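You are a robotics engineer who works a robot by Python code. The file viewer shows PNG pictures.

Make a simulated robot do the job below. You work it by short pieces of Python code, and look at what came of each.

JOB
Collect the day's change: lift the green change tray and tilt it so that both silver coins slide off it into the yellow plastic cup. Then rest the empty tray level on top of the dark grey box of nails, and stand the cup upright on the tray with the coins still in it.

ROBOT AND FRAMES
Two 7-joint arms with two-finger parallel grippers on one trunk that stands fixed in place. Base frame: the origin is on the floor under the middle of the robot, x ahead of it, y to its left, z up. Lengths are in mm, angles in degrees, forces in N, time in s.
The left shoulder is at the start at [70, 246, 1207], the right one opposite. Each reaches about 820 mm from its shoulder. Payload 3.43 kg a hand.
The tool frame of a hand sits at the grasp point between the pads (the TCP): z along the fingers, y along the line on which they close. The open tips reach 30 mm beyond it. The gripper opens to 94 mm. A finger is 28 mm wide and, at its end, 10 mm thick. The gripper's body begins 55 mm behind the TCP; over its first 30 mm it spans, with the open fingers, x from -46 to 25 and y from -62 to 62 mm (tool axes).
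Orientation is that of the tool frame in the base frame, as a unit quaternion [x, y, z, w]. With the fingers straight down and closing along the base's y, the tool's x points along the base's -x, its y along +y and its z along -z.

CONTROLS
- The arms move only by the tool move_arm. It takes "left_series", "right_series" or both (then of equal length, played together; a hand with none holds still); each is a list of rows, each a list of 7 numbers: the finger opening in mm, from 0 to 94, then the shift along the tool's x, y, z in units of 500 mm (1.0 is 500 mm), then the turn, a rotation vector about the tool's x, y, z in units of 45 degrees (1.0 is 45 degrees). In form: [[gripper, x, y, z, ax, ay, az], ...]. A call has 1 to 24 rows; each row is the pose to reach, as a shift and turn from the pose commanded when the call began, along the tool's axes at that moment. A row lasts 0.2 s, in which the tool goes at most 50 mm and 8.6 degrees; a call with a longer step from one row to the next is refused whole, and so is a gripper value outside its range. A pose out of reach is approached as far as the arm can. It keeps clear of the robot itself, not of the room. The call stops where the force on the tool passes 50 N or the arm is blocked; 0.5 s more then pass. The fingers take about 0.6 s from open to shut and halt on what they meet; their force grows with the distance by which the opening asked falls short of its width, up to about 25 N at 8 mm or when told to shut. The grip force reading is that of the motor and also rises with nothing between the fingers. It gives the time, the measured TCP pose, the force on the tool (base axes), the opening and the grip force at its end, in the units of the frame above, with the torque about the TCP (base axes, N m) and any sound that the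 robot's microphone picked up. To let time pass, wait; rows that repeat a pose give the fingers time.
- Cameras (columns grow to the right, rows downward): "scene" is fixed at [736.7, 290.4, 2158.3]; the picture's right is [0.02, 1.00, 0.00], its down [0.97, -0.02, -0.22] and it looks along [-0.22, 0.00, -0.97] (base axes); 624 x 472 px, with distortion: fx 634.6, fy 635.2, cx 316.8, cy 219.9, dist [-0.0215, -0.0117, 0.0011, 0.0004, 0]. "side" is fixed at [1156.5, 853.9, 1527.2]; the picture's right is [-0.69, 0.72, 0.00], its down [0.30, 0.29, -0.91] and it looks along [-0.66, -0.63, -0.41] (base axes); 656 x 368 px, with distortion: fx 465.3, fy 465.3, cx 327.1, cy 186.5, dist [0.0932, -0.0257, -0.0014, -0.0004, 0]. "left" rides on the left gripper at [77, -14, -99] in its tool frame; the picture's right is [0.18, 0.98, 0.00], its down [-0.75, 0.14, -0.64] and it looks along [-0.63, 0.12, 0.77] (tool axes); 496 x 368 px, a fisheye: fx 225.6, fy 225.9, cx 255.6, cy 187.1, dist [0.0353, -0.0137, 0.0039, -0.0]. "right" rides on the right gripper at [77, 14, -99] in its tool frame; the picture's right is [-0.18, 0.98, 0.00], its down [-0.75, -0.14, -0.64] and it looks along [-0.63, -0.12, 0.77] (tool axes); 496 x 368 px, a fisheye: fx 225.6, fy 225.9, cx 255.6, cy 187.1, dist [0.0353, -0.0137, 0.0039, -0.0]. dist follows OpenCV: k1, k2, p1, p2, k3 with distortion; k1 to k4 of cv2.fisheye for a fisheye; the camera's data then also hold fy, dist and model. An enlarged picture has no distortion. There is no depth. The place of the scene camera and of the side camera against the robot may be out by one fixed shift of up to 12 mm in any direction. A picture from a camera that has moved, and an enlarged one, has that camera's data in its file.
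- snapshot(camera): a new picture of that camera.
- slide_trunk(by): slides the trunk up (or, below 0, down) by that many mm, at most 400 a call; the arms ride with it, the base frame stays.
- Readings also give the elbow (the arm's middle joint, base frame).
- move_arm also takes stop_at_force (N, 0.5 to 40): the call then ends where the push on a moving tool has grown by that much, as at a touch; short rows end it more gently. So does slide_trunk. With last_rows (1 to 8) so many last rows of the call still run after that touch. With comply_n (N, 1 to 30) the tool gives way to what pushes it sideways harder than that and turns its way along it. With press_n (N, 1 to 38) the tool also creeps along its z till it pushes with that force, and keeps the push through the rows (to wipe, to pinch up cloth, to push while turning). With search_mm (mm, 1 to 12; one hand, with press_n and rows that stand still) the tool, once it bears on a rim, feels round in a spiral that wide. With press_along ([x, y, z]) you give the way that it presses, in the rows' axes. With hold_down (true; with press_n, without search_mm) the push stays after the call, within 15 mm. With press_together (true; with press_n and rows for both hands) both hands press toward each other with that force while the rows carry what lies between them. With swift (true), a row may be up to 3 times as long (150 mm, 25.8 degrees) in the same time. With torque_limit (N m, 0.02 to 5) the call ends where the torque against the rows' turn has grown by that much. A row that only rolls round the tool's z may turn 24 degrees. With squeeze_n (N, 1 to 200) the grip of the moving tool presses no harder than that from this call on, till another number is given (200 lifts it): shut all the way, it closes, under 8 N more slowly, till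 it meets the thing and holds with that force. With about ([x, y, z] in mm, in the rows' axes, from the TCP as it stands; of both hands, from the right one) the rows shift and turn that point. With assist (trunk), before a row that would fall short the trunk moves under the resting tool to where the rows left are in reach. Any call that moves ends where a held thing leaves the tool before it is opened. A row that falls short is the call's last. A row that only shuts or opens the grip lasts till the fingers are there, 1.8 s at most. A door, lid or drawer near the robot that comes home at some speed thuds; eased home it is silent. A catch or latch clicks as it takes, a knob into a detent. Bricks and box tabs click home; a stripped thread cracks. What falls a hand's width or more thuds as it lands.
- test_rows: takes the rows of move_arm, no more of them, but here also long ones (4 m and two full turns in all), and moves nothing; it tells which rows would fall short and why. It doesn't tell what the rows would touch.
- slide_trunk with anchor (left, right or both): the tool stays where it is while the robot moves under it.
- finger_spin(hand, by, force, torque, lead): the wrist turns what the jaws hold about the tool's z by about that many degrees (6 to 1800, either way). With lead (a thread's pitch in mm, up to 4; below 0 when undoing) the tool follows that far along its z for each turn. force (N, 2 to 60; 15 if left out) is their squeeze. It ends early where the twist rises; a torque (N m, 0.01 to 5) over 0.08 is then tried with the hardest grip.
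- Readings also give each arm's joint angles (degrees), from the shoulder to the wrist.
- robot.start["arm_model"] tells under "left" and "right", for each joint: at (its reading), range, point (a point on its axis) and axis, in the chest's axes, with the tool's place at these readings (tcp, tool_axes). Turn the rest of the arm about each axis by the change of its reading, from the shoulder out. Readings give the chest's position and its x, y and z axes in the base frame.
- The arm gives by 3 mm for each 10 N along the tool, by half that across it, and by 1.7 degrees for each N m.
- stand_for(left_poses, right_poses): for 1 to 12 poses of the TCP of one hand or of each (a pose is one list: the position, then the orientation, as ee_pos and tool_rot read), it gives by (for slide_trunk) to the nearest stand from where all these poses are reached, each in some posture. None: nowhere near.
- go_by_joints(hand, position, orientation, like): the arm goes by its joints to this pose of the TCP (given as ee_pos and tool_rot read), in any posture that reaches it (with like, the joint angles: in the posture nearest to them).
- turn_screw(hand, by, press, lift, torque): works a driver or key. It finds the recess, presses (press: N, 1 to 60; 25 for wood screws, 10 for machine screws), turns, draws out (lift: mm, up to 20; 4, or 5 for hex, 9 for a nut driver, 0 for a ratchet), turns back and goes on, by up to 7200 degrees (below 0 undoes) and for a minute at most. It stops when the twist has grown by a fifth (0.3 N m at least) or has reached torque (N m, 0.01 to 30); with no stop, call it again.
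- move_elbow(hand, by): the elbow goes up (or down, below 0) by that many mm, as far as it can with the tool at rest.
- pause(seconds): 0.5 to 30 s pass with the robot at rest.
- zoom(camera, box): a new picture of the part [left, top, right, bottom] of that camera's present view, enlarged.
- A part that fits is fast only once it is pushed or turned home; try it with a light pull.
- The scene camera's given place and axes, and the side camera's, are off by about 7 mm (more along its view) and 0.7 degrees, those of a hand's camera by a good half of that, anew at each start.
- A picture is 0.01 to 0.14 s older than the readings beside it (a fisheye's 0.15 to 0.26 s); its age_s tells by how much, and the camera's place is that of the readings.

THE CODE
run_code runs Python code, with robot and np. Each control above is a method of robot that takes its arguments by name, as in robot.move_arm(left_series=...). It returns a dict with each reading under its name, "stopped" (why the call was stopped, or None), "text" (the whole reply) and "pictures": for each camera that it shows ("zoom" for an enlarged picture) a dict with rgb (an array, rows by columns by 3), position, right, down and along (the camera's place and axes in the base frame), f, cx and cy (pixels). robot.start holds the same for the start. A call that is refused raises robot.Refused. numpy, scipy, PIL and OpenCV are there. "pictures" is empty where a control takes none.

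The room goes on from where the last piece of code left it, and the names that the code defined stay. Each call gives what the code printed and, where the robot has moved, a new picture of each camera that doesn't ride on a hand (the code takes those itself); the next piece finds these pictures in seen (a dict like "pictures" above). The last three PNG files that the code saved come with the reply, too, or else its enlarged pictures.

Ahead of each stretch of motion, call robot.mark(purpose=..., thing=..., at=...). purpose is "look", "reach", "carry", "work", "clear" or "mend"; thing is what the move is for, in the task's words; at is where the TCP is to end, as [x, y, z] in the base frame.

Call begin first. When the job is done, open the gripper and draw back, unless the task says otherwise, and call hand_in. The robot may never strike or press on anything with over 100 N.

Request:
begin()

```text
The code runs in /workdir/runs/start0.
t: 0.0
left_ee_pos: [329.6, 460.1, 1350.3]
left_tool_rot: [0.0, 1.0, 0.001, 0.001]
left_wrist_force: [-0.2, 0.3, 0.1]
left_ft_torque: [-0.02, 0.02, 0.0]
left_width: 93.9
left_finger_force: 0.1
left_joint angles: [169.6, -16.2, -57.7, 93.0, 56.4, -116.4, -17.1]
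left_elbow: [135.4, 191.4, 1483.6]
right_ee_pos: [528.7, -364.1, 1366.1]
right_tool_rot: [0.0, 1.0, 0.0, 0.0]
right_wrist_force: [0.1, 0.3, 0.3]
right_ft_torque: [-0.01, -0.03, -0.02]
right_width: 93.9
right_finger_force: 0.1
right_joint angles: [151.5, 27.9, 30.9, 52.1, 87.3, 139.5, 130.7]
right_elbow: [218.6, -369.2, 1426.3]
trunk travel left (down, up): [-787.0, 53.0]
chest position: [-0.7, 0.5, 1206.3]
chest axes: [[1.0, 0.0004, -0.0001], [-0.0004, 1.0, 0.0], [0.0001, 0.0, 1.0]]
at 0 s; pictures: scene, side
```

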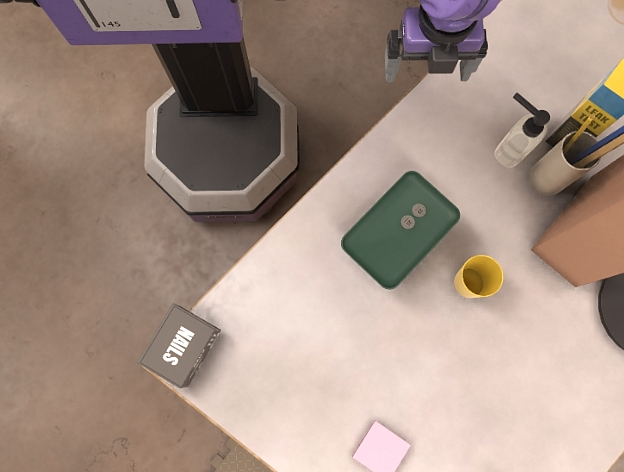

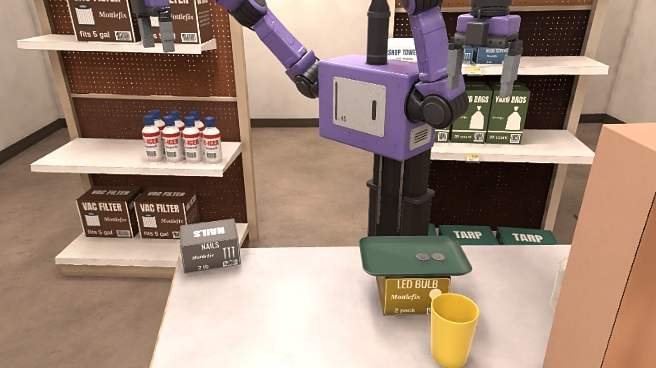

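```python
import json
print({k:(v if k not in('pictures','arm_model') else '...') for k,v in robot.start.items()})
print(robot.start['arm_model'])
for c,p in robot.start['pictures'].items():
    print(c,{k:v for k,v in p.items() if k!='rgb'})
z1=robot.zoom(camera='scene',box=[325,155,525,315])
z2=robot.zoom(camera='side',box=[340,215,520,368])
z3=robot.zoom(camera='scene',box=[120,290,250,400])
for z in (z1,z2,z3):
    p=z['pictures']['zoom'];print(p['rgb'].shape,{k:v for k,v in p.items() if k!='rgb'})
```

```text
{'stopped': None, 'text': 't: 0.0\nleft_ee_pos: [329.6, 460.1, 1350.3]\nleft_tool_rot: [0.0, 1.0, 0.001, 0.001]\nleft_wrist_force: [-0.2, 0.3, 0.1]\nleft_ft_torque: [-0.02, 0.02, 0.0]\nleft_width: 93.9\nleft_finger_force: 0.1\nleft_joint angles: [169.6, -16.2, -57.7, 93.0, 56.4, -116.4, -17.1]\nleft_elbow: [135.4, 191.4, 1483.6]\nright_ee_pos: [528.7, -364.1, 1366.1]\nright_tool_rot: [0.0, 1.0, 0.0, 0.0]\nright_wrist_force: [0.1, 0.3, 0.3]\nright_ft_torque: [-0.01, -0.03, -0.02]\nright_width: 93.9\nright_finger_force: 0.1\nright_joint angles: [151.5, 27.9, 30.9, 52.1, 87.3, 139.5, 130.7]\nright_elbow: [218.6, -369.2, 1426.3]\ntrunk travel left (down, up): [-787.0, 53.0]\nchest position: [-0.7, 0.5, 1206.3]\nchest axes: [[1.0, 0.0004, -0.0001], [-0.0004, 1.0, 0.0], [0.0001, 0.0, 1.0]]', 't': 0.0, 'left_ee_pos': [329.6, 460.1, 1350.3], 'left_tool_rot': [0.0, 1.0, 0.001, 0.001], 'left_wrist_force': [-0.2, 0.3, 0.1], 'left_ft_torque': [-0.02, 0.02, 0.0], 'left_width': 93.9, 'left_finger_force': 0.1, 'left_joint angles': [169.6, -16.2, -57.7, 93.0, 56.4, -116.4, -17.1], 'left_elbow': [135.4, 191.4, 1483.6], 'right_ee_pos': [528.7, -364.1, 1366.1], 'right_tool_rot': [0.0, 1.0, 0.0, 0.0], 'right_wrist_force': [0.1, 0.3, 0.3], 'right_ft_torque': [-0.01, -0.03, -0.02],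 'right_width': 93.9, 'right_finger_force': 0.1, 'right_joint angles': [151.5, 27.9, 30.9, 52.1, 87.3, 139.5, 130.7], 'right_elbow': [218.6, -369.2, 1426.3], 'trunk travel left (down, up)': [-787.0, 53.0], 'chest position': [-0.7, 0.5, 1206.3], 'chest axes': [[1.0, 0.0004, -0.0001], [-0.0004, 1.0, 0.0], [0.0001, 0.0, 1.0]], 'pictures': '...', 'arm_model': '...'}
{'left': {'at': [169.6, -16.15, -57.73, 93.03, 56.36, -116.4, -17.08], 'range': [[-66.0, 170.0], [-23.0, 147.0], [-147.0, 147.0], [2.0, 144.0], [-164.0, 164.0], [-164.0, 164.0], [-172.0, 172.0]], 'point': [[69.9, 177.1, 0.1], [69.9, 246.3, 0.1], [84.9, 222.2, 82.1], [136.9, 189.9, 277.6], [202.6, 271.3, 314.9], [329.4, 459.1, 334.2], [329.5, 459.1, 279.2]], 'axis': [[0.0, -1.0, 0.0], [-0.9836, 0.0, 0.1804], [-0.1733, 0.2781, -0.9448], [-0.8049, 0.5129, 0.2986], [-0.5577, -0.8257, -0.0849], [0.2535, -0.8283, 0.4996], [-0.0013, -0.0011, 1.0]], 'slides': [False, False, False, False, False, False, False], 'tcp': [329.7, 459.3, 144.2], 'tool_axes': [[-1.0, 0.0003, -0.0014], [0.0003, 1.0, 0.0011], [0.0013, 0.0011, -1.0]]}, 'right': {'at': [151.5, 27.86, 30.95, 52.08, 87.26, 139.55, 130.75], 'range': [[-66.0, 170.0], [-23.0, 147.0], [-147.0, 147.0], [2.0, 144.0], [-164.0, 164.0], [-164.0, 164.0], [-172.0, 172.0]], 'point': [[69.9, -177.0, 0.1], [69.9, -246.2, 0.1], [106.5, -286.8, 67.6], [217.7, -368.0, 219.2], [312.8, -379.6, 275.4], [527.6, -363.4, 348.5], [527.7, -363.4, 293.5]], 'axis': [[0.0, -1.0, 0.0], [0.8789, 0.0, -0.4771], [0.4218, -0.4672, 0.777], [-0.2608, 0.7583, 0.5975], [0.9442, 0.0715, 0.3214], [0.6569, 0.5648, -0.4994], [0.001, 0.0002, -1.0]], 'slides': [False, False, False, False, False, False, False], 'tcp': [527.8, -363.3, 158.5], 'tool_axes': [[-1.0, 0.0007, -0.001], [0.0007, 1.0, 0.0002], [0.001, 0.0002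, -1.0]]}}
scene {'position': array([ 736.7,  290.4, 2158.3]), 'right': array([0.0197, 0.9998, 0.    ]), 'down': array([ 0.9747, -0.0192, -0.2228]), 'along': array([-0.2227,  0.0044, -0.9749]), 'f': 634.6, 'cx': 316.8, 'cy': 219.9, 'fy': 635.2, 'dist': array([-0.0215, -0.0117,  0.0011,  0.0004,  0.    ]), 'model': 'radial', 'age_s': 0.05}
right {'position': array([ 451. , -349. , 1465.3]), 'right': array([ 0.1839,  0.983 , -0.0014]), 'down': array([ 0.7531, -0.14  ,  0.6428]), 'along': array([ 0.6316, -0.1193, -0.766 ]), 'f': 225.6, 'cx': 255.6, 'cy': 187.1, 'fy': 225.9, 'dist': array([ 0.0353, -0.0137,  0.0039, -0.    ]), 'model': 'fisheye', 'age_s': 0.183}
left {'position': array([ 252.6,  445.6, 1449. ]), 'right': array([-1.836e-01,  9.830e-01,  1.000e-04]), 'down': array([0.7525, 0.1405, 0.6435]), 'along': array([ 0.6325,  0.1182, -0.7655]), 'f': 225.6, 'cx': 255.6, 'cy': 187.1, 'fy': 225.9, 'dist': array([ 0.0353, -0.0137,  0.0039, -0.    ]), 'model': 'fisheye', 'age_s': 0.185}
side {'position': array([1156.5,  853.9, 1527.2]), 'right': array([-0.6917,  0.7222,  0.    ]), 'down': array([ 0.2982,  0.2856, -0.9108]), 'along': array([-0.6577, -0.63  , -0.4129]), 'f': 465.3, 'cx': 327.1, 'cy': 186.5, 'fy': 465.3, 'dist': array([ 0.0932, -0.0257, -0.0014, -0.0004,  0.    ]), 'model': 'radial', 'age_s': 0.047}
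(471, 624, 3) {'position': array([ 736.7,  290.4, 2158.3]), 'right': array([0.0197, 0.9998, 0.    ]), 'down': array([ 0.9747, -0.0192, -0.2228]), 'along': array([-0.2227,  0.0044, -0.9749]), 'f': 1866.4, 'cx': -7.1, 'cy': 191.3, 'age_s': 0.05}
(373, 656, 3) {'position': array([1156.5,  853.9, 1527.2]), 'right': array([-0.6917,  0.7222,  0.    ]), 'down': array([ 0.2982,  0.2856, -0.9108]), 'along': array([-0.6577, -0.63  , -0.4129]), 'f': 1148.3, 'cx': 77.6, 'cy': -69.7, 'age_s': 0.047}
(471, 624, 3) {'position': array([ 736.7,  290.4, 2158.3]), 'right': array([0.0197, 0.9998, 0.    ]), 'down': array([ 0.9747, -0.0192, -0.2228]), 'along': array([-0.2227,  0.0044, -0.9749]), 'f': 2706.3, 'cx': 875.6, 'cy': -298.7, 'age_s': 0.05}
at 0 s; pictures: 002_zoom.png, 003_zoom.png, 004_zoom.png
```

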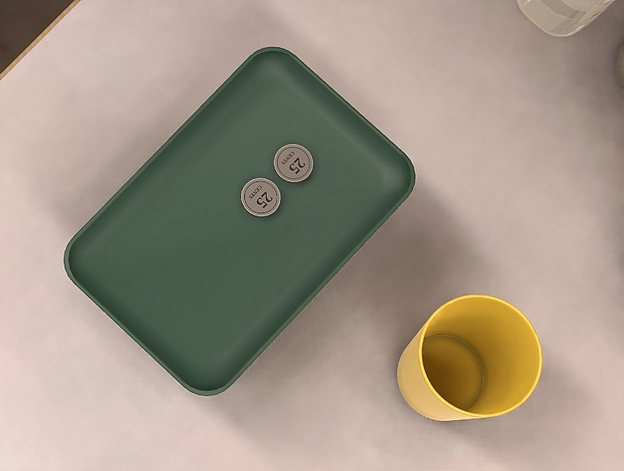

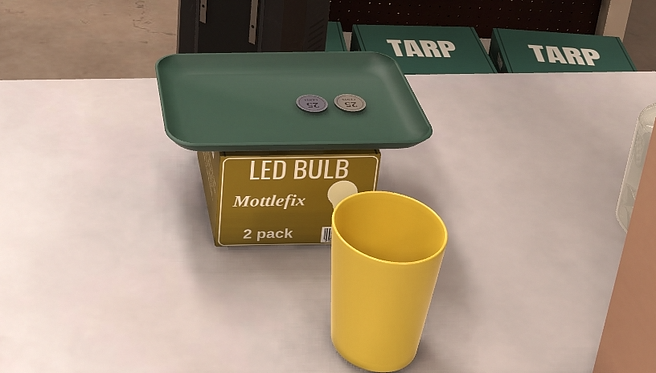

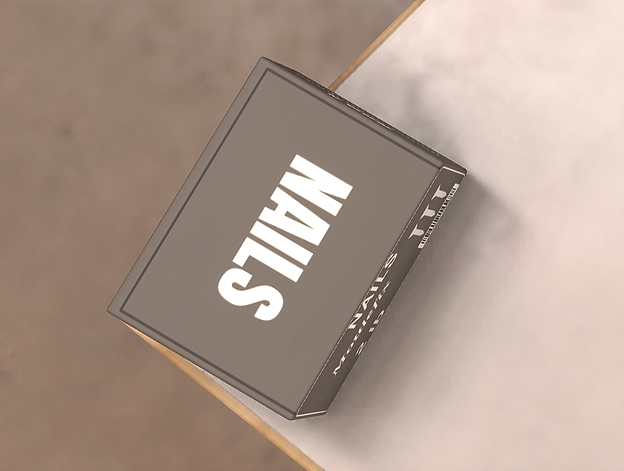

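```python
from PIL import Image
import cv2
Z={'tray_s':z1['pictures']['zoom'],'tray_d':z2['pictures']['zoom'],'nail_s':z3['pictures']['zoom']}
z4=robot.zoom(camera='side',box=[160,205,270,290]);Z['nail_d']=z4['pictures']['zoom']
print({k:v for k,v in Z['nail_d'].items() if k!='rgb'})
Image.fromarray(Z['nail_d']['rgb']).save('a.png')
L=robot.snapshot(camera='left')['pictures']['left'];R_=robot.snapshot(camera='right')['pictures']['right']
Image.fromarray(L['rgb']).resize((992,736),Image.LANCZOS).save('b.png');Image.fromarray(R_['rgb']).resize((992,736),Image.LANCZOS).save('c.png')
```

```text
{'position': array([1156.5,  853.9, 1527.2]), 'right': array([-0.6917,  0.7222,  0.    ]), 'down': array([ 0.2982,  0.2856, -0.9108]), 'along': array([-0.6577, -0.63  , -0.4129]), 'f': 2050.1, 'cx': 816.8, 'cy': -80.9, 'age_s': 0.047}
at 0 s; pictures: a.png, b.png, c.png
```

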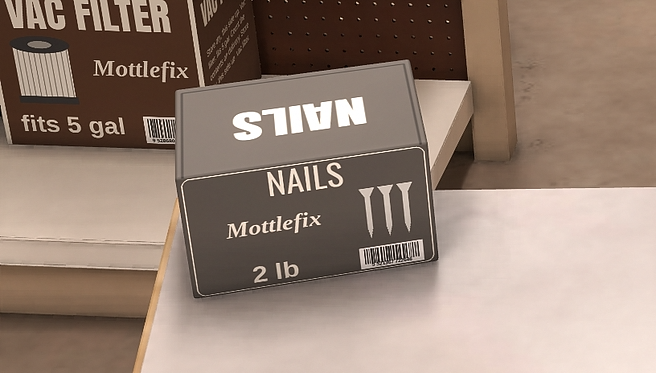

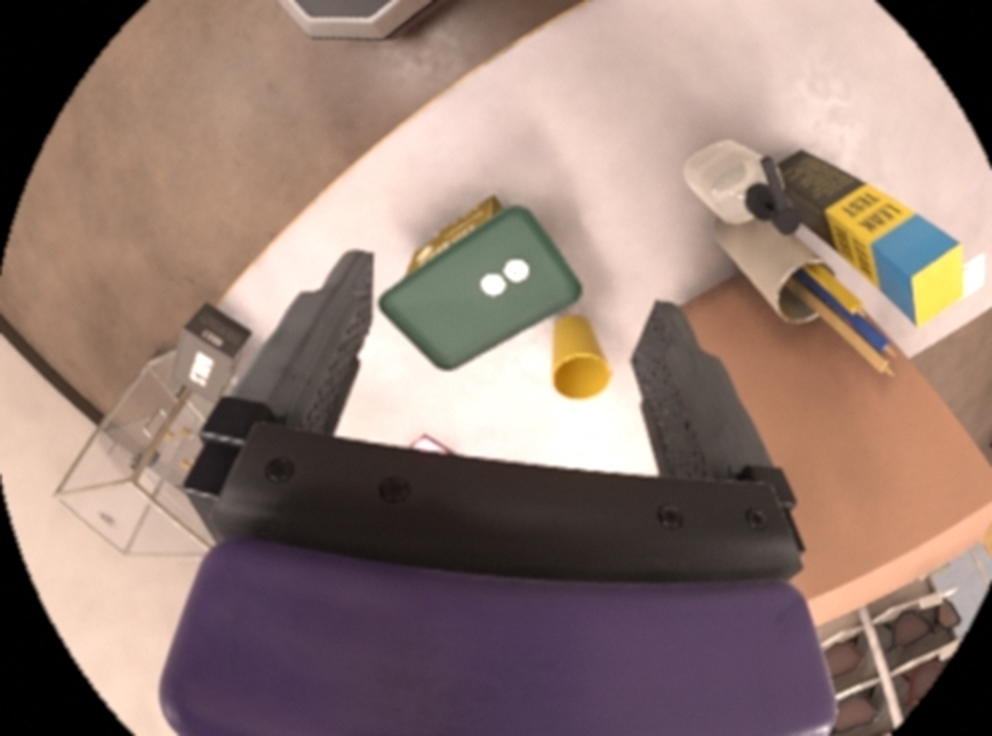

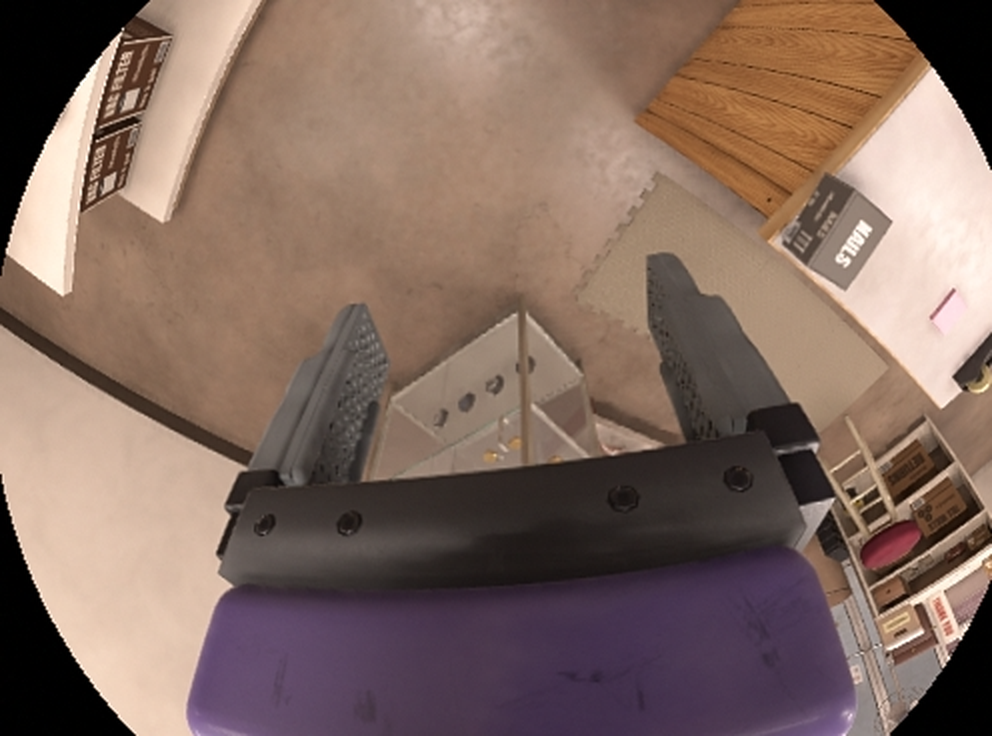

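```python
from scipy.spatial.transform import Rotation as Rot
from scipy.optimize import least_squares
np.set_printoptions(precision=1,suppress=True)
def ray(p,u,v):
    fy=p.get('fy',p['f'])
    K=np.array([[p['f'],0,p['cx']],[0,fy,p['cy']],[0,0,1.]])
    pt=np.array([[[u,v]]],float)
    if p.get('model')=='fisheye': x,y=cv2.fisheye.undistortPoints(pt,K,np.array(p['dist'],float))[0,0]
    elif p.get('model')=='radial': x,y=cv2.undistortPoints(pt,K,np.array(p['dist'],float))[0,0]
    else: x,y=(u-p['cx'])/p['f'],(v-p['cy'])/fy
    d=x*np.array(p['right'])+y*np.array(p['down'])+np.array(p['along'])
    return np.array(p['position'],float),d/np.linalg.norm(d)
def proj(p,P):
    P=np.atleast_2d(P).astype(float)
    M=np.array([p['right'],p['down'],p['along']])
    Q=(P-p['position'])@M.T
    fy=p.get('fy',p['f'])
    K=np.array([[p['f'],0,p['cx']],[0,fy,p['cy']],[0,0,1.]])
    if p.get('model')=='fisheye':
        r=np.hypot(Q[:,0],Q[:,1]);th=np.arctan2(r,Q[:,2]);k=p['dist']
        td=th*(1+k[0]*th**2+k[1]*th**4+k[2]*th**6+k[3]*th**8)
        return np.c_[p['f']*td*Q[:,0]/r+p['cx'],fy*td*Q[:,1]/r+p['cy']]
    if p.get('model')=='radial':
        return cv2.projectPoints(Q,np.zeros(3),np.zeros(3),K,np.array(p['dist'],float))[0][:,0]
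    return np.c_[p['f']*Q[:,0]/Q[:,2]+p['cx'],fy*Q[:,1]/Q[:,2]+p['cy']]
def tri(*obs):
    A=np.zeros((3,3));b=np.zeros(3);rs=[ray(*o) for o in obs]
    for o,d in rs:
        M=np.eye(3)-np.outer(d,d);A+=M;b+=M@o
    P=np.linalg.solve(A,b)
    return P,[round(float(np.linalg.norm(np.cross(P-o,d))),1) for o,d in rs]
def onz(p,u,v,z):
    o,d=ray(p,u,v);return o+d*(z-o[2])/d[2]
ts,td,ns,nd=Z['tray_s'],Z['tray_d'],Z['nail_s'],Z['nail_d']
print('coin1',tri((ts,260.5,197),(td,311.5,103)),tri((ts,260.5,197),(td,311.5,103),(L,492/2,285/2)))
print('coin2',tri((ts,293.5,163),(td,350,102.5)),tri((ts,293.5,163),(td,350,102.5),(L,516/2,271/2)))
print('cup top',tri((ts,480.5,356),(td,389.5,227)),tri((ts,480.5,356),(td,389.5,227),(L,581/2,375/2)))
print('nails top',)
for a,b in [((263,56),(409,61)),((446,160),(427,146)),((294,420),(177,179)),((107,311),(176,89)),((467,171),(439,260)),((326,415),(193,298))]:
    print(tri((ns,*a),(nd,*b)))
```

```text
coin1 (array([ 486.5,  461.2, 1037.4]), [1.5, 1.5]) (array([ 483.5,  463.2, 1033.8]), [3.9, 3.2, 5.5])
coin2 (array([ 465.5,  482.7, 1037.6]), [1.4, 1.4]) (array([ 462.4,  484.7, 1034.3]), [3.9, 3.0, 5.5])
cup top (array([ 588.8,  586.4, 1047.2]), [1.5, 1.5]) (array([ 583.1,  588. , 1039.5]), [5.7, 4.6, 6.3])
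nails top
(array([ 620. ,   36.8, 1013. ]), [4.1, 4.1])
(array([ 665.1,  114.2, 1012.4]), [3.7, 3.7])
(array([ 767.7,   54.5, 1013.9]), [5.0, 5.0])
(array([ 722.6,  -23.6, 1014.3]), [5.1, 5.1])
(array([665.2, 113.9, 946. ]), [4.8, 4.8])
(array([768.2,  54.1, 946.3]), [4.8, 4.8])
at 0 s; pictures: none, as the robot has not moved
```

```python
Z['lf_s']=robot.zoom(camera='scene',box=[375,10,495,100])['pictures']['zoom']
Z['lf_d']=robot.zoom(camera='side',box=[425,25,545,100])['pictures']['zoom']
Z['rf_d']=robot.zoom(camera='side',box=[105,0,215,62])['pictures']['zoom']
def pose(r,h): return np.array(r[h+'_ee_pos'],float),Rot.from_quat(r[h+'_tool_rot'])
def draw(p,P,name,scale=1,col=(255,0,0),im=None):
    im=cv2.resize(np.ascontiguousarray(p['rgb']),None,fx=scale,fy=scale,interpolation=cv2.INTER_CUBIC) if im is None else im
    for u,v in proj(p,P): cv2.circle(im,(int(round((u+.5)*scale-.5)),int(round((v+.5)*scale-.5))),1,col,-1)
    if name: Image.fromarray(im).save(name)
    return im
tips=np.array([[x,y,30] for x in(-7,0,7) for y in(-47,47,-52,52)])
for k,h,n in(('lf_s','left','a.png'),('lf_d','left','b.png'),('rf_d','right','c.png')):
    P,Rr=pose(robot.start,h);draw(Z[k],P+Rr.apply(tips),n,2)
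```

```text
at 0 s; pictures: a.png, b.png, c.png
```

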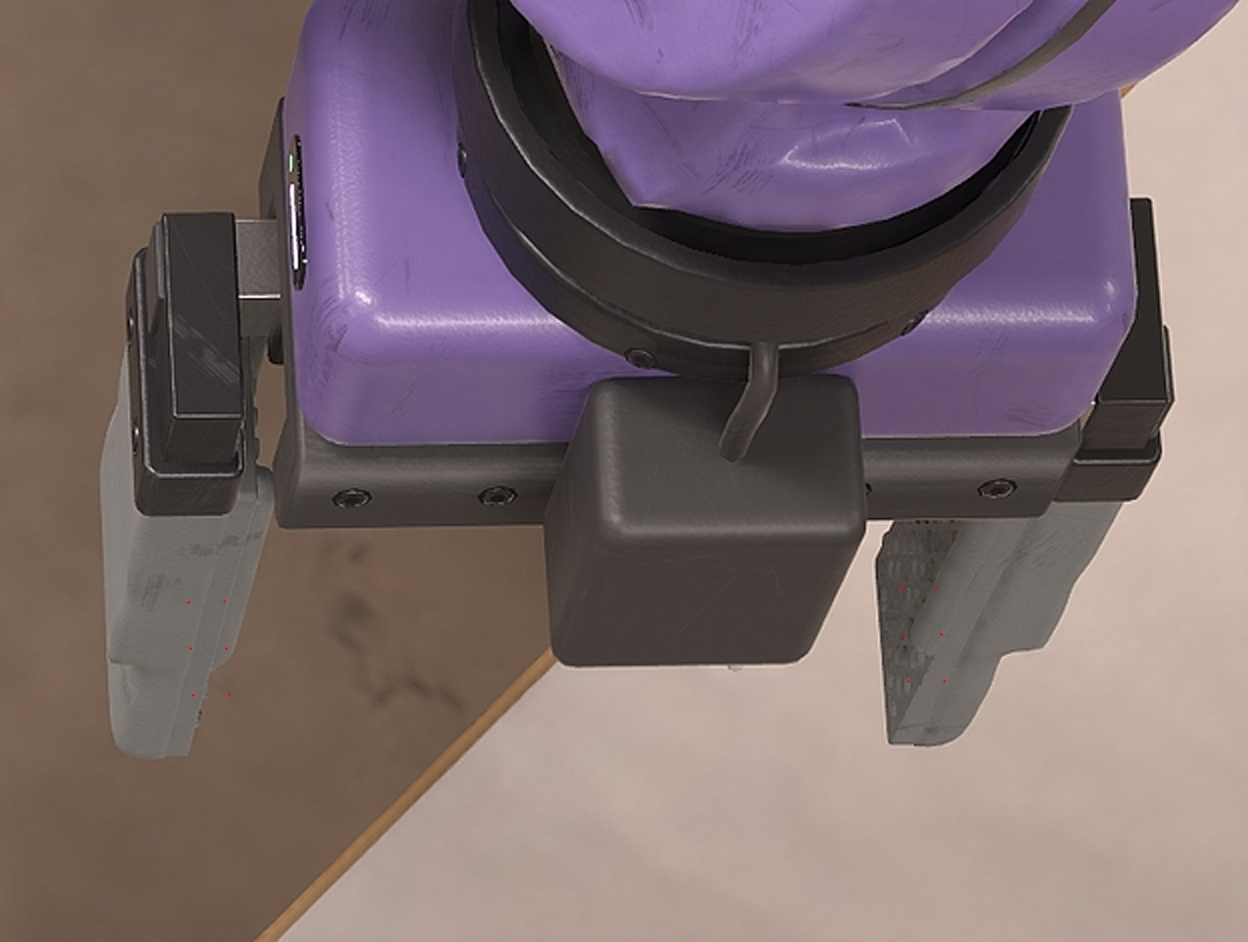

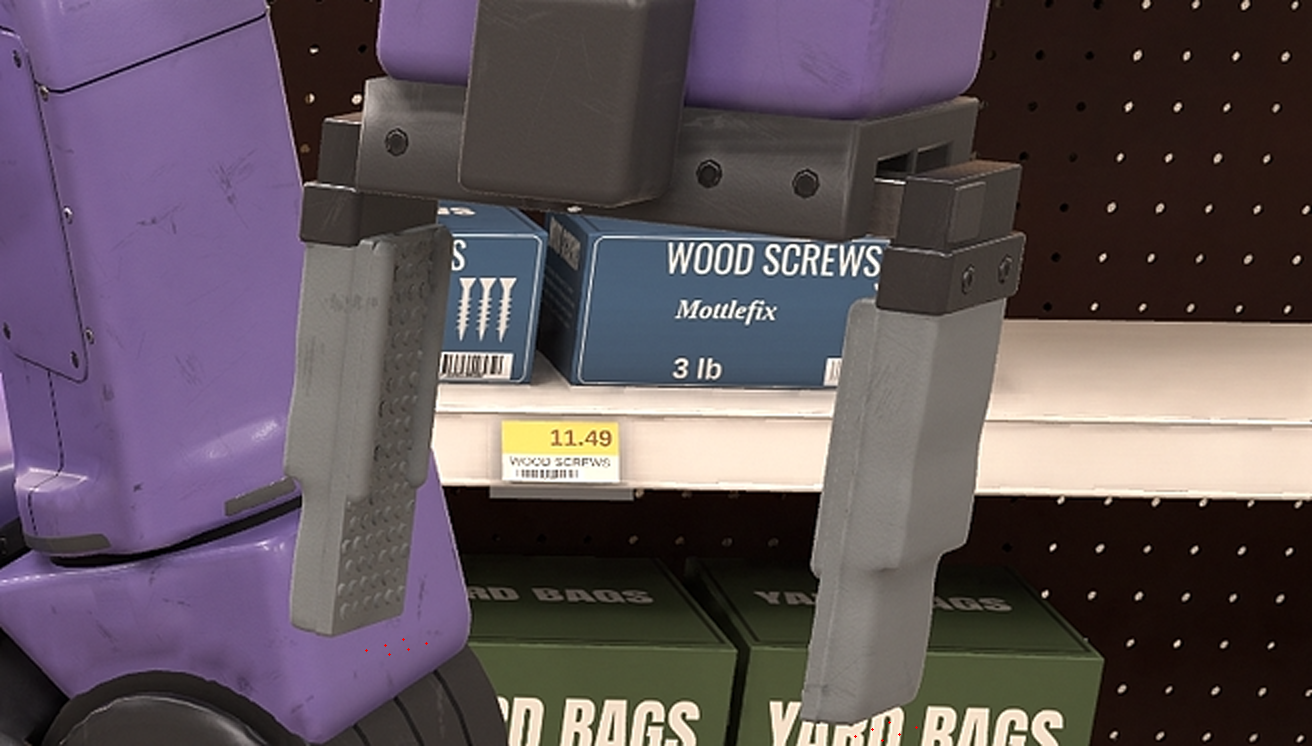

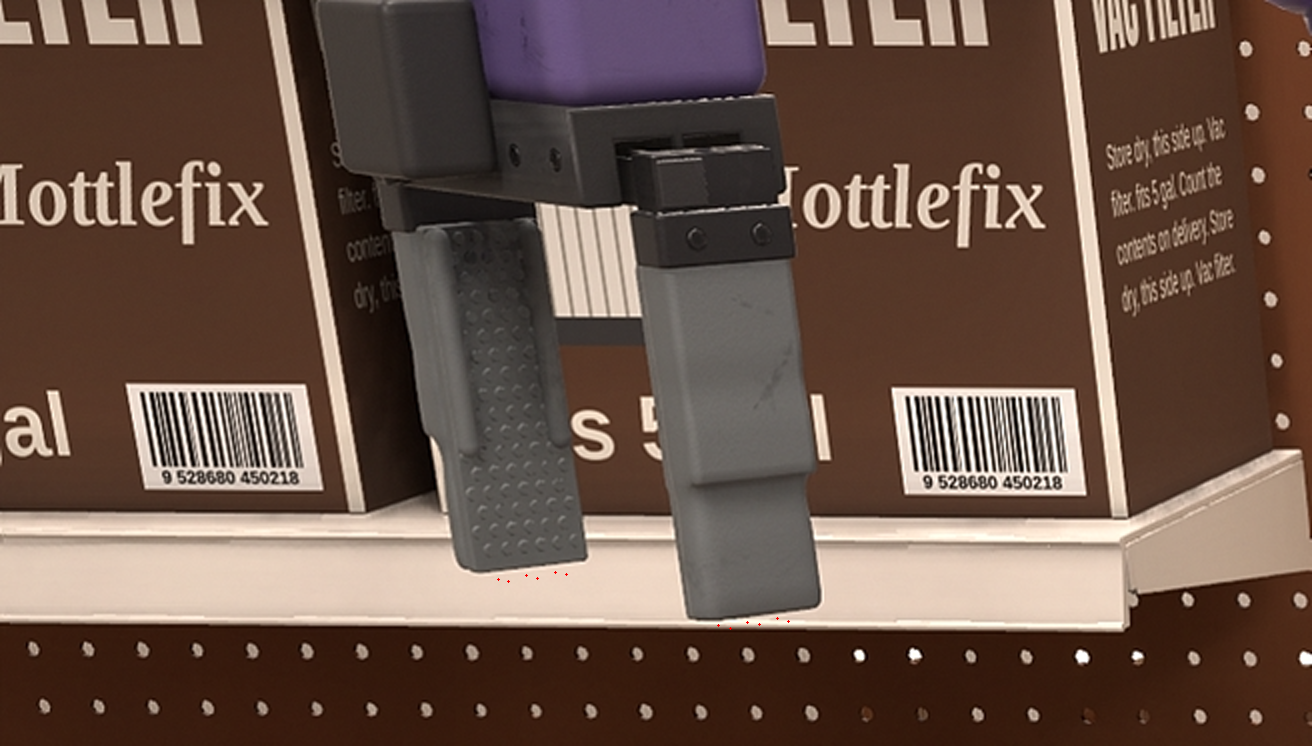

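```python
Z['tray_l']=robot.zoom(camera='left',box=[180,90,320,205])['pictures']['zoom']
Z['nail_r']=robot.zoom(camera='right',box=[370,70,470,160])['pictures']['zoom']
Z['tray_d2']=robot.zoom(camera='side',box=[355,228,477,290])['pictures']['zoom']
for k,n in(('tray_l','a.png'),('nail_r','b.png'),('tray_d2','c.png')):
    print(k,Z[k]['rgb'].shape,{kk:v for kk,v in Z[k].items() if kk!='rgb'})
    Image.fromarray(cv2.resize(Z[k]['rgb'],None,fx=2,fy=2,interpolation=cv2.INTER_CUBIC)).save(n)
```

```text
tray_l (496, 496, 3) {'position': array([ 252.6,  445.6, 1449. ]), 'right': array([-0.2,  1. ,  0. ]), 'down': array([0.8, 0.1, 0.6]), 'along': array([ 0.6,  0.1, -0.8]), 'f': 730.4, 'cx': 269.0, 'cy': 390.6, 'age_s': 0.185}
nail_r (496, 496, 3) {'position': array([ 451. , -349. , 1465.3]), 'right': array([ 0.2,  1. , -0. ]), 'down': array([ 0.8, -0.1,  0.6]), 'along': array([ 0.6, -0.1, -0.8]), 'f': 500.9, 'cx': -277.1, 'cy': 491.4, 'age_s': 0.183}
tray_d2 (373, 656, 3) {'position': array([1156.5,  853.9, 1527.2]), 'right': array([-0.7,  0.7,  0. ]), 'down': array([ 0.3,  0.3, -0.9]), 'along': array([-0.7, -0.6, -0.4]), 'f': 2529.0, 'cx': -151.3, 'cy': -205.7, 'age_s': 0.047}
at 0 s; pictures: a.png, b.png, c.png
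```

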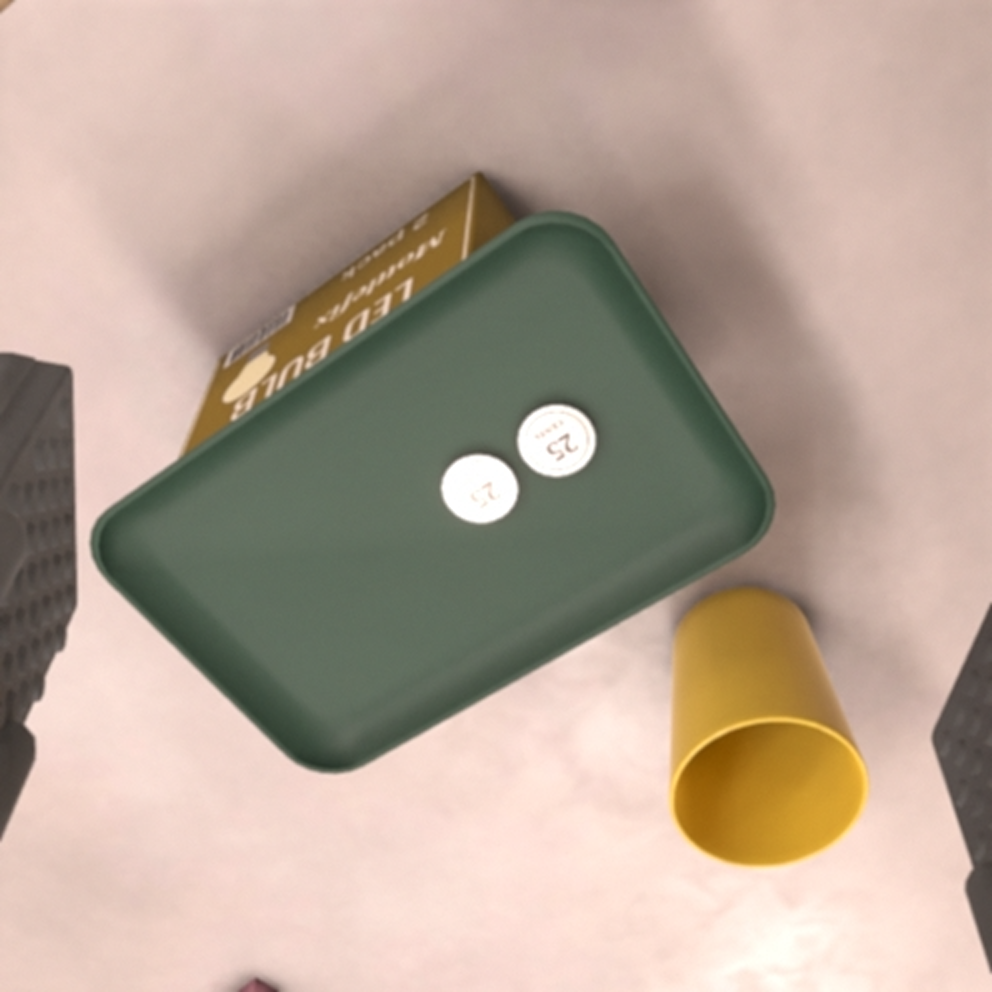

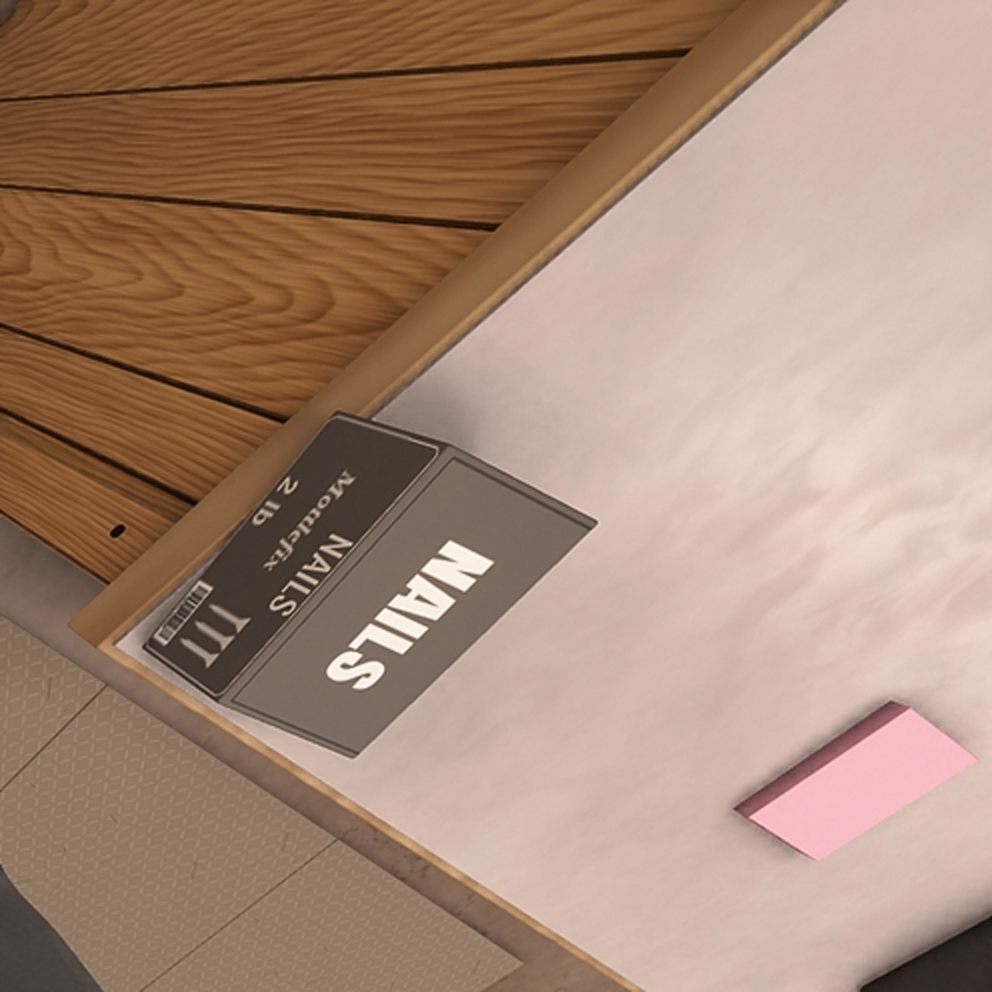

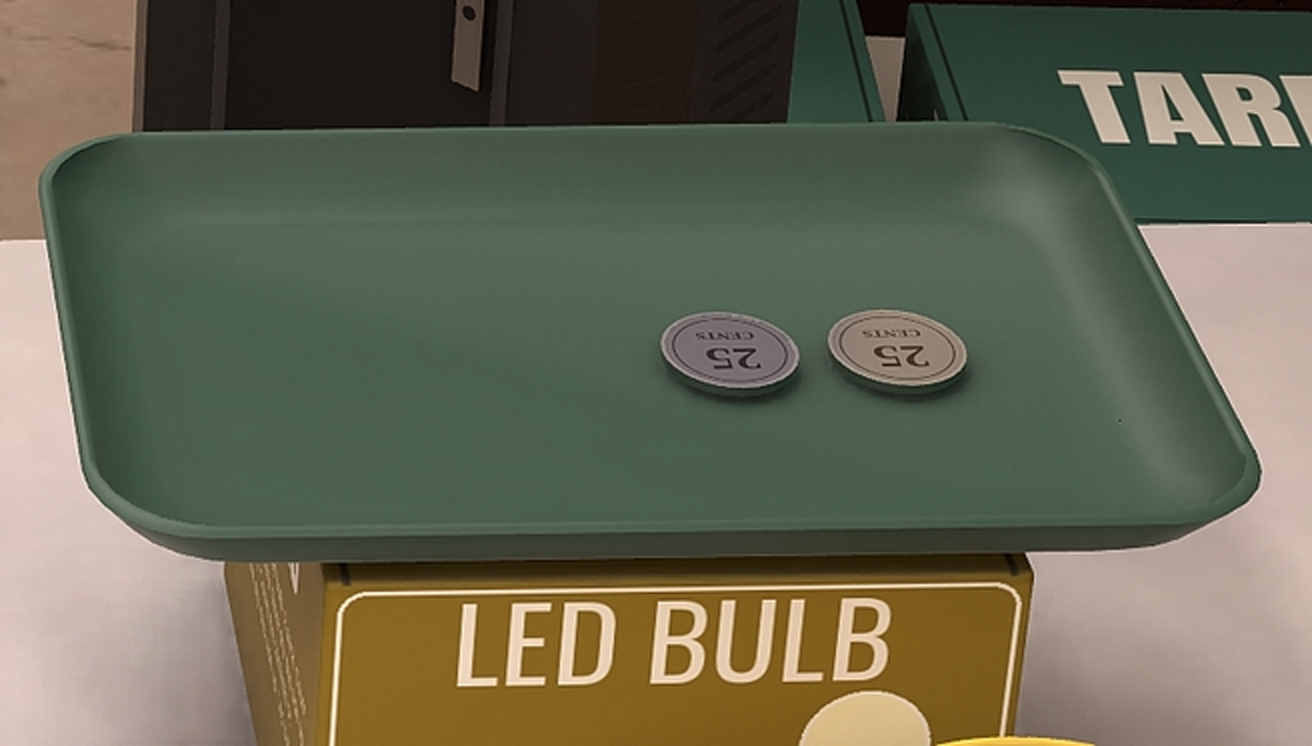

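```python
def h(u,v): return ((u+.5)/2-.5,(v+.5)/2-.5)
camof={'tray_s':'scene','nail_s':'scene','lf_s':'scene','tray_d':'side','tray_d2':'side','nail_d':'side','lf_d':'side','rf_d':'side','tray_l':'left','nail_r':'right'}
PL,RL=pose(robot.start,'left');PR,RR=pose(robot.start,'right')
known=[('lf_s',h(190,755),PL+RL.apply([-14,-47,30])),('lf_s',h(888,744),PL+RL.apply([-14,47,30])),
('lf_d',h(333,635),PL+RL.apply([-14,-47,30])),('lf_d',h(402,617),PL+RL.apply([14,-47,30])),('lf_d',h(803,718),PL+RL.apply([-14,47,30])),
('rf_d',h(474,571),PR+RR.apply([-14,-47,30])),('rf_d',h(586,560),PR+RR.apply([14,-47,30]))]
tracks={'c1':[('tray_s',(260.5,197)),('tray_d2',h(730,350)),('tray_l',h(480,488))],
'c2':[('tray_s',(293.5,163)),('tray_d2',h(897,347)),('tray_l',h(556,440))],
'n1':[('nail_s',(263,56)),('nail_d',(409,61)),('nail_r',h(446,445))],
'n2':[('nail_s',(446,160)),('nail_d',(427,146)),('nail_r',h(599,521))],
'n3':[('nail_s',(294,420)),('nail_d',(177,179)),('nail_r',h(356,758))],
'n4':[('nail_s',(107,311)),('nail_d',(176,89)),('nail_r',h(219,702))],
'n5':[('nail_s',(467,171)),('nail_d',(439,260))],
'n6':[('nail_s',(326,415)),('nail_d',(193,298))],
'cup':[('tray_s',(480.5,356)),('tray_d',(389.5,226.5)),('tray_l',h(769,791))]}
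cams=['scene','side','left','right']
def corr(p,c,X):
    i=cams.index(c);t=X[3+6*i:6+6*i];w=X[6+6*i:9+6*i]
    M=np.array([p['right'],p['down'],p['along']]).T
    M2=M@Rot.from_rotvec(np.radians(w)).as_matrix()
    q=dict(p);q['position']=p['position']+M@t+(X[:3] if i<2 else 0)
    q['right'],q['down'],q['along']=M2.T
    return q
def BA(known,tracks):
    names=list(tracks)
    P0=np.concatenate([tri(*[(Z[k],*uv) for k,uv in tracks[n]])[0] for n in names])
    def err(k,uv,P,X):
        q=corr(Z[k],camof[k],X);o,d=ray(q,*uv);e=(P-o)-d*np.dot(P-o,d);return e
    def res(x):
        X=x[:27];r=[X[:3]/6]
        for i in range(4):
            s=1 if i<2 else .55
            r+= [X[3+6*i:6+6*i]/(np.array([4,4,6])*s),X[6+6*i:9+6*i]/(.4*s)]
        for k,uv,P in known: r.append(err(k,uv,P,X)/0.8)
        for j,n in enumerate(names):
            for k,uv in tracks[n]: r.append(err(k,uv,x[27+3*j:30+3*j],X)/0.5)
        return np.concatenate(r)
    s=least_squares(res,np.r_[np.zeros(27),P0])
    C=np.linalg.inv(s.jac.T@s.jac);sd=np.sqrt(np.diag(C))
    print('cost',2*s.cost,len(s.fun));print(np.round(s.x[:3],1));
    with np.printoptions(precision=2): print(s.x[3:27].reshape(4,6))
    for j,n in enumerate(names): print(n,s.x[27+3*j:30+3*j],sd[27+3*j:30+3*j])
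    print([np.round(err(k,uv,P,s.x[:27]),1) for k,uv,P in known])
    return s.x[:27],{n:s.x[27+3*j:30+3*j] for j,n in enumerate(names)}
X,PT=BA(known,tracks)
def C(k): return corr(Z[k],camof[k],X)
```

```text
cost 25.491978542454802 123
[-0.6  5.6 -4.5]
[[ 0.02 -1.37  7.26  0.2   0.08 -0.08]
 [ 0.51  0.44 -6.85  0.01 -0.03  0.06]
 [-0.96 -0.65 -2.9   0.01 -0.09  0.07]
 [ 1.15 -0.72 -3.82  0.1   0.14 -0.04]]
c1 [ 480.4  467.3 1029.2] [1.2 0.8 1.3]
c2 [ 459.3  488.4 1029.4] [1.2 0.7 1.3]
n1 [ 616.7   42.7 1006.9] [1.3 1.6 1.3]
n2 [ 661.6  120.5 1006.6] [1.3 1.5 1.4]
n3 [ 764.5   60.6 1007.6] [1.3 1.7 1.5]
n4 [ 719.5  -17.1 1008.6] [1.3 1.8 1.3]
n5 [661.4 119.6 938.9] [1.4 1.6 1.6]
n6 [764.9  60.1 939.4] [1.5 1.8 1.7]
cup [ 581.6  592.6 1036.8] [1.3 0.8 1.5]
[array([0.1, 0.6, 0. ]), array([-0.2, -0.7, -0.1]), array([-0.2,  0.5, -0.4]), array([-0.7,  1. ,  0.5]), array([ 0.5, -1.2,  0.1]), array([ 0.3, -0.1, -0.2]), array([-0.2,  0.1,  0.2])]
at 0 s; pictures: none, as the robot has not moved
```

```python
def rrect(cx,cy,ang,a,b,r,z,n=12):
    pts=[]
    for k,(sx,sy) in enumerate([(1,1),(-1,1),(-1,-1),(1,-1)]):
        for t in np.linspace(0,np.pi/2,n): pts.append([sx*(a-r)+r*np.cos(t+k*np.pi/2),sy*(b-r)+r*np.sin(t+k*np.pi/2),0])
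    pts=np.array(pts);out=[]
    for i in range(len(pts)):
        p,q=pts[i],pts[(i+1)%len(pts)];m=max(1,int(np.linalg.norm(q-p)/3))
        out+=[p+(q-p)*j/m for j in range(m)]
    return Rot.from_euler('z',ang,degrees=True).apply(out)+[cx,cy,z]
def sdf(P,cx,cy,ang,a,b,r):
    q=np.abs(Rot.from_euler('z',-ang,degrees=True).apply(P-[cx,cy,0])[:,:2])-[a-r,b-r]
    return np.linalg.norm(np.maximum(q,0),axis=1)+np.minimum(q.max(1),0)-r
def greencont(p):
    im=p['rgb'].astype(int);m=((im[...,1]-im[...,0])>2).astype(np.uint8)
    m=cv2.morphologyEx(m,cv2.MORPH_OPEN,np.ones((3,3)))
    c=max(cv2.findContours(m,cv2.RETR_EXTERNAL,cv2.CHAIN_APPROX_NONE)[0],key=cv2.contourArea)[:,0]
    return c
obs=[(C('tray_s'),greencont(Z['tray_s'])[::6]),(C('tray_l'),greencont(Z['tray_l'])[::6]),
(C('tray_d2'),np.array([h(*x) for x in [(133,132),(300,129),(560,126),(800,123),(980,122),(1060,137),(1100,162),(1140,228),(1200,338),(1250,432),(1261,468),(39,190),(48,160),(80,141),(50,265),(65,370),(80,460)]]))]
rays=[(np.array([ray(p,*uv)[1] for uv in c]),p['position']) for p,c in obs]
def res(x):
    return np.concatenate([sdf(o+d*((x[6]-o[2])/d[:,2])[:,None],*x[:6])*(3 if i==2 else 1) for i,(d,o) in enumerate(rays)])
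s=least_squares(res,[495,445,-46,90,60,18,1040],loss='soft_l1',f_scale=.5);TR=s.x;print(TR,np.std(s.fun))
for k,n in(('tray_s','a.png'),('tray_l','b.png'),('tray_d2','c.png')): draw(C(k),rrect(*TR),n,2)
def totray(P): return Rot.from_euler('z',-TR[2],degrees=True).apply(np.array(P)-[TR[0],TR[1],0])
print('coins',totray(PT['c1']),totray(PT['c2']))
for k,uv in[('tray_l',h(479,172)),('tray_l',h(220,358)),('tray_d',(216,247))]:
    P=onz(C(k),*uv,939);print('box foot',P,totray(P))
for z in(1020,1022,1024,1026):
    print(z,totray(onz(C('tray_d2'),*h(327,586),z)),totray(onz(C('tray_d2'),*h(1033,572),z)))
for uv in[(418,356),(543,356),(480,294),(480,418)]: print('cup rim',onz(C('tray_s'),*uv,1037))
for uv in[(397,375),(440,421)]: print('cup foot',onz(C('tray_s'),*uv,939))
print('coin',onz(C('tray_d2'),*h(660,350),1029.3),onz(C('tray_d2'),*h(800,352),1029.3))
```

```text
[ 494.4  452.7  -45.1   99.5   64.2   19.8 1037.3] 0.6718293691212217
coins [ -20.2    0.3 1029.2] [ -50.1    0.3 1029.4]
box foot [411.7 453.4 939. ] [-58.9 -58.1 939. ]
box foot [494.4 370.  939. ] [ 58.6 -58.5 939. ]
box foot [579.1 454.  939. ] [ 58.9  60.9 939. ]
1020 [  59.   57. 1020.] [ -61.    55.7 1020. ]
1022 [  59.5   59.8 1022. ] [ -60.    58.4 1022. ]
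1024 [  60.    62.6 1024. ] [ -59.1   61.2 1024. ]
1026 [  60.4   65.4 1026. ] [ -58.1   64.  1026. ]
cup rim [ 581.3  555.1 1037. ]
cup rim [ 582.7  630.  1037. ]
cup rim [ 544.4  595.2 1037. ]
cup rim [ 619.   589.4 1037. ]
cup foot [580.  563.5 939. ]
cup foot [610.4 589.3 939. ]
coin [ 489.4  458.4 1029.3] [ 472.7  476.8 1029.3]
at 0 s; pictures: a.png, b.png, c.png
```

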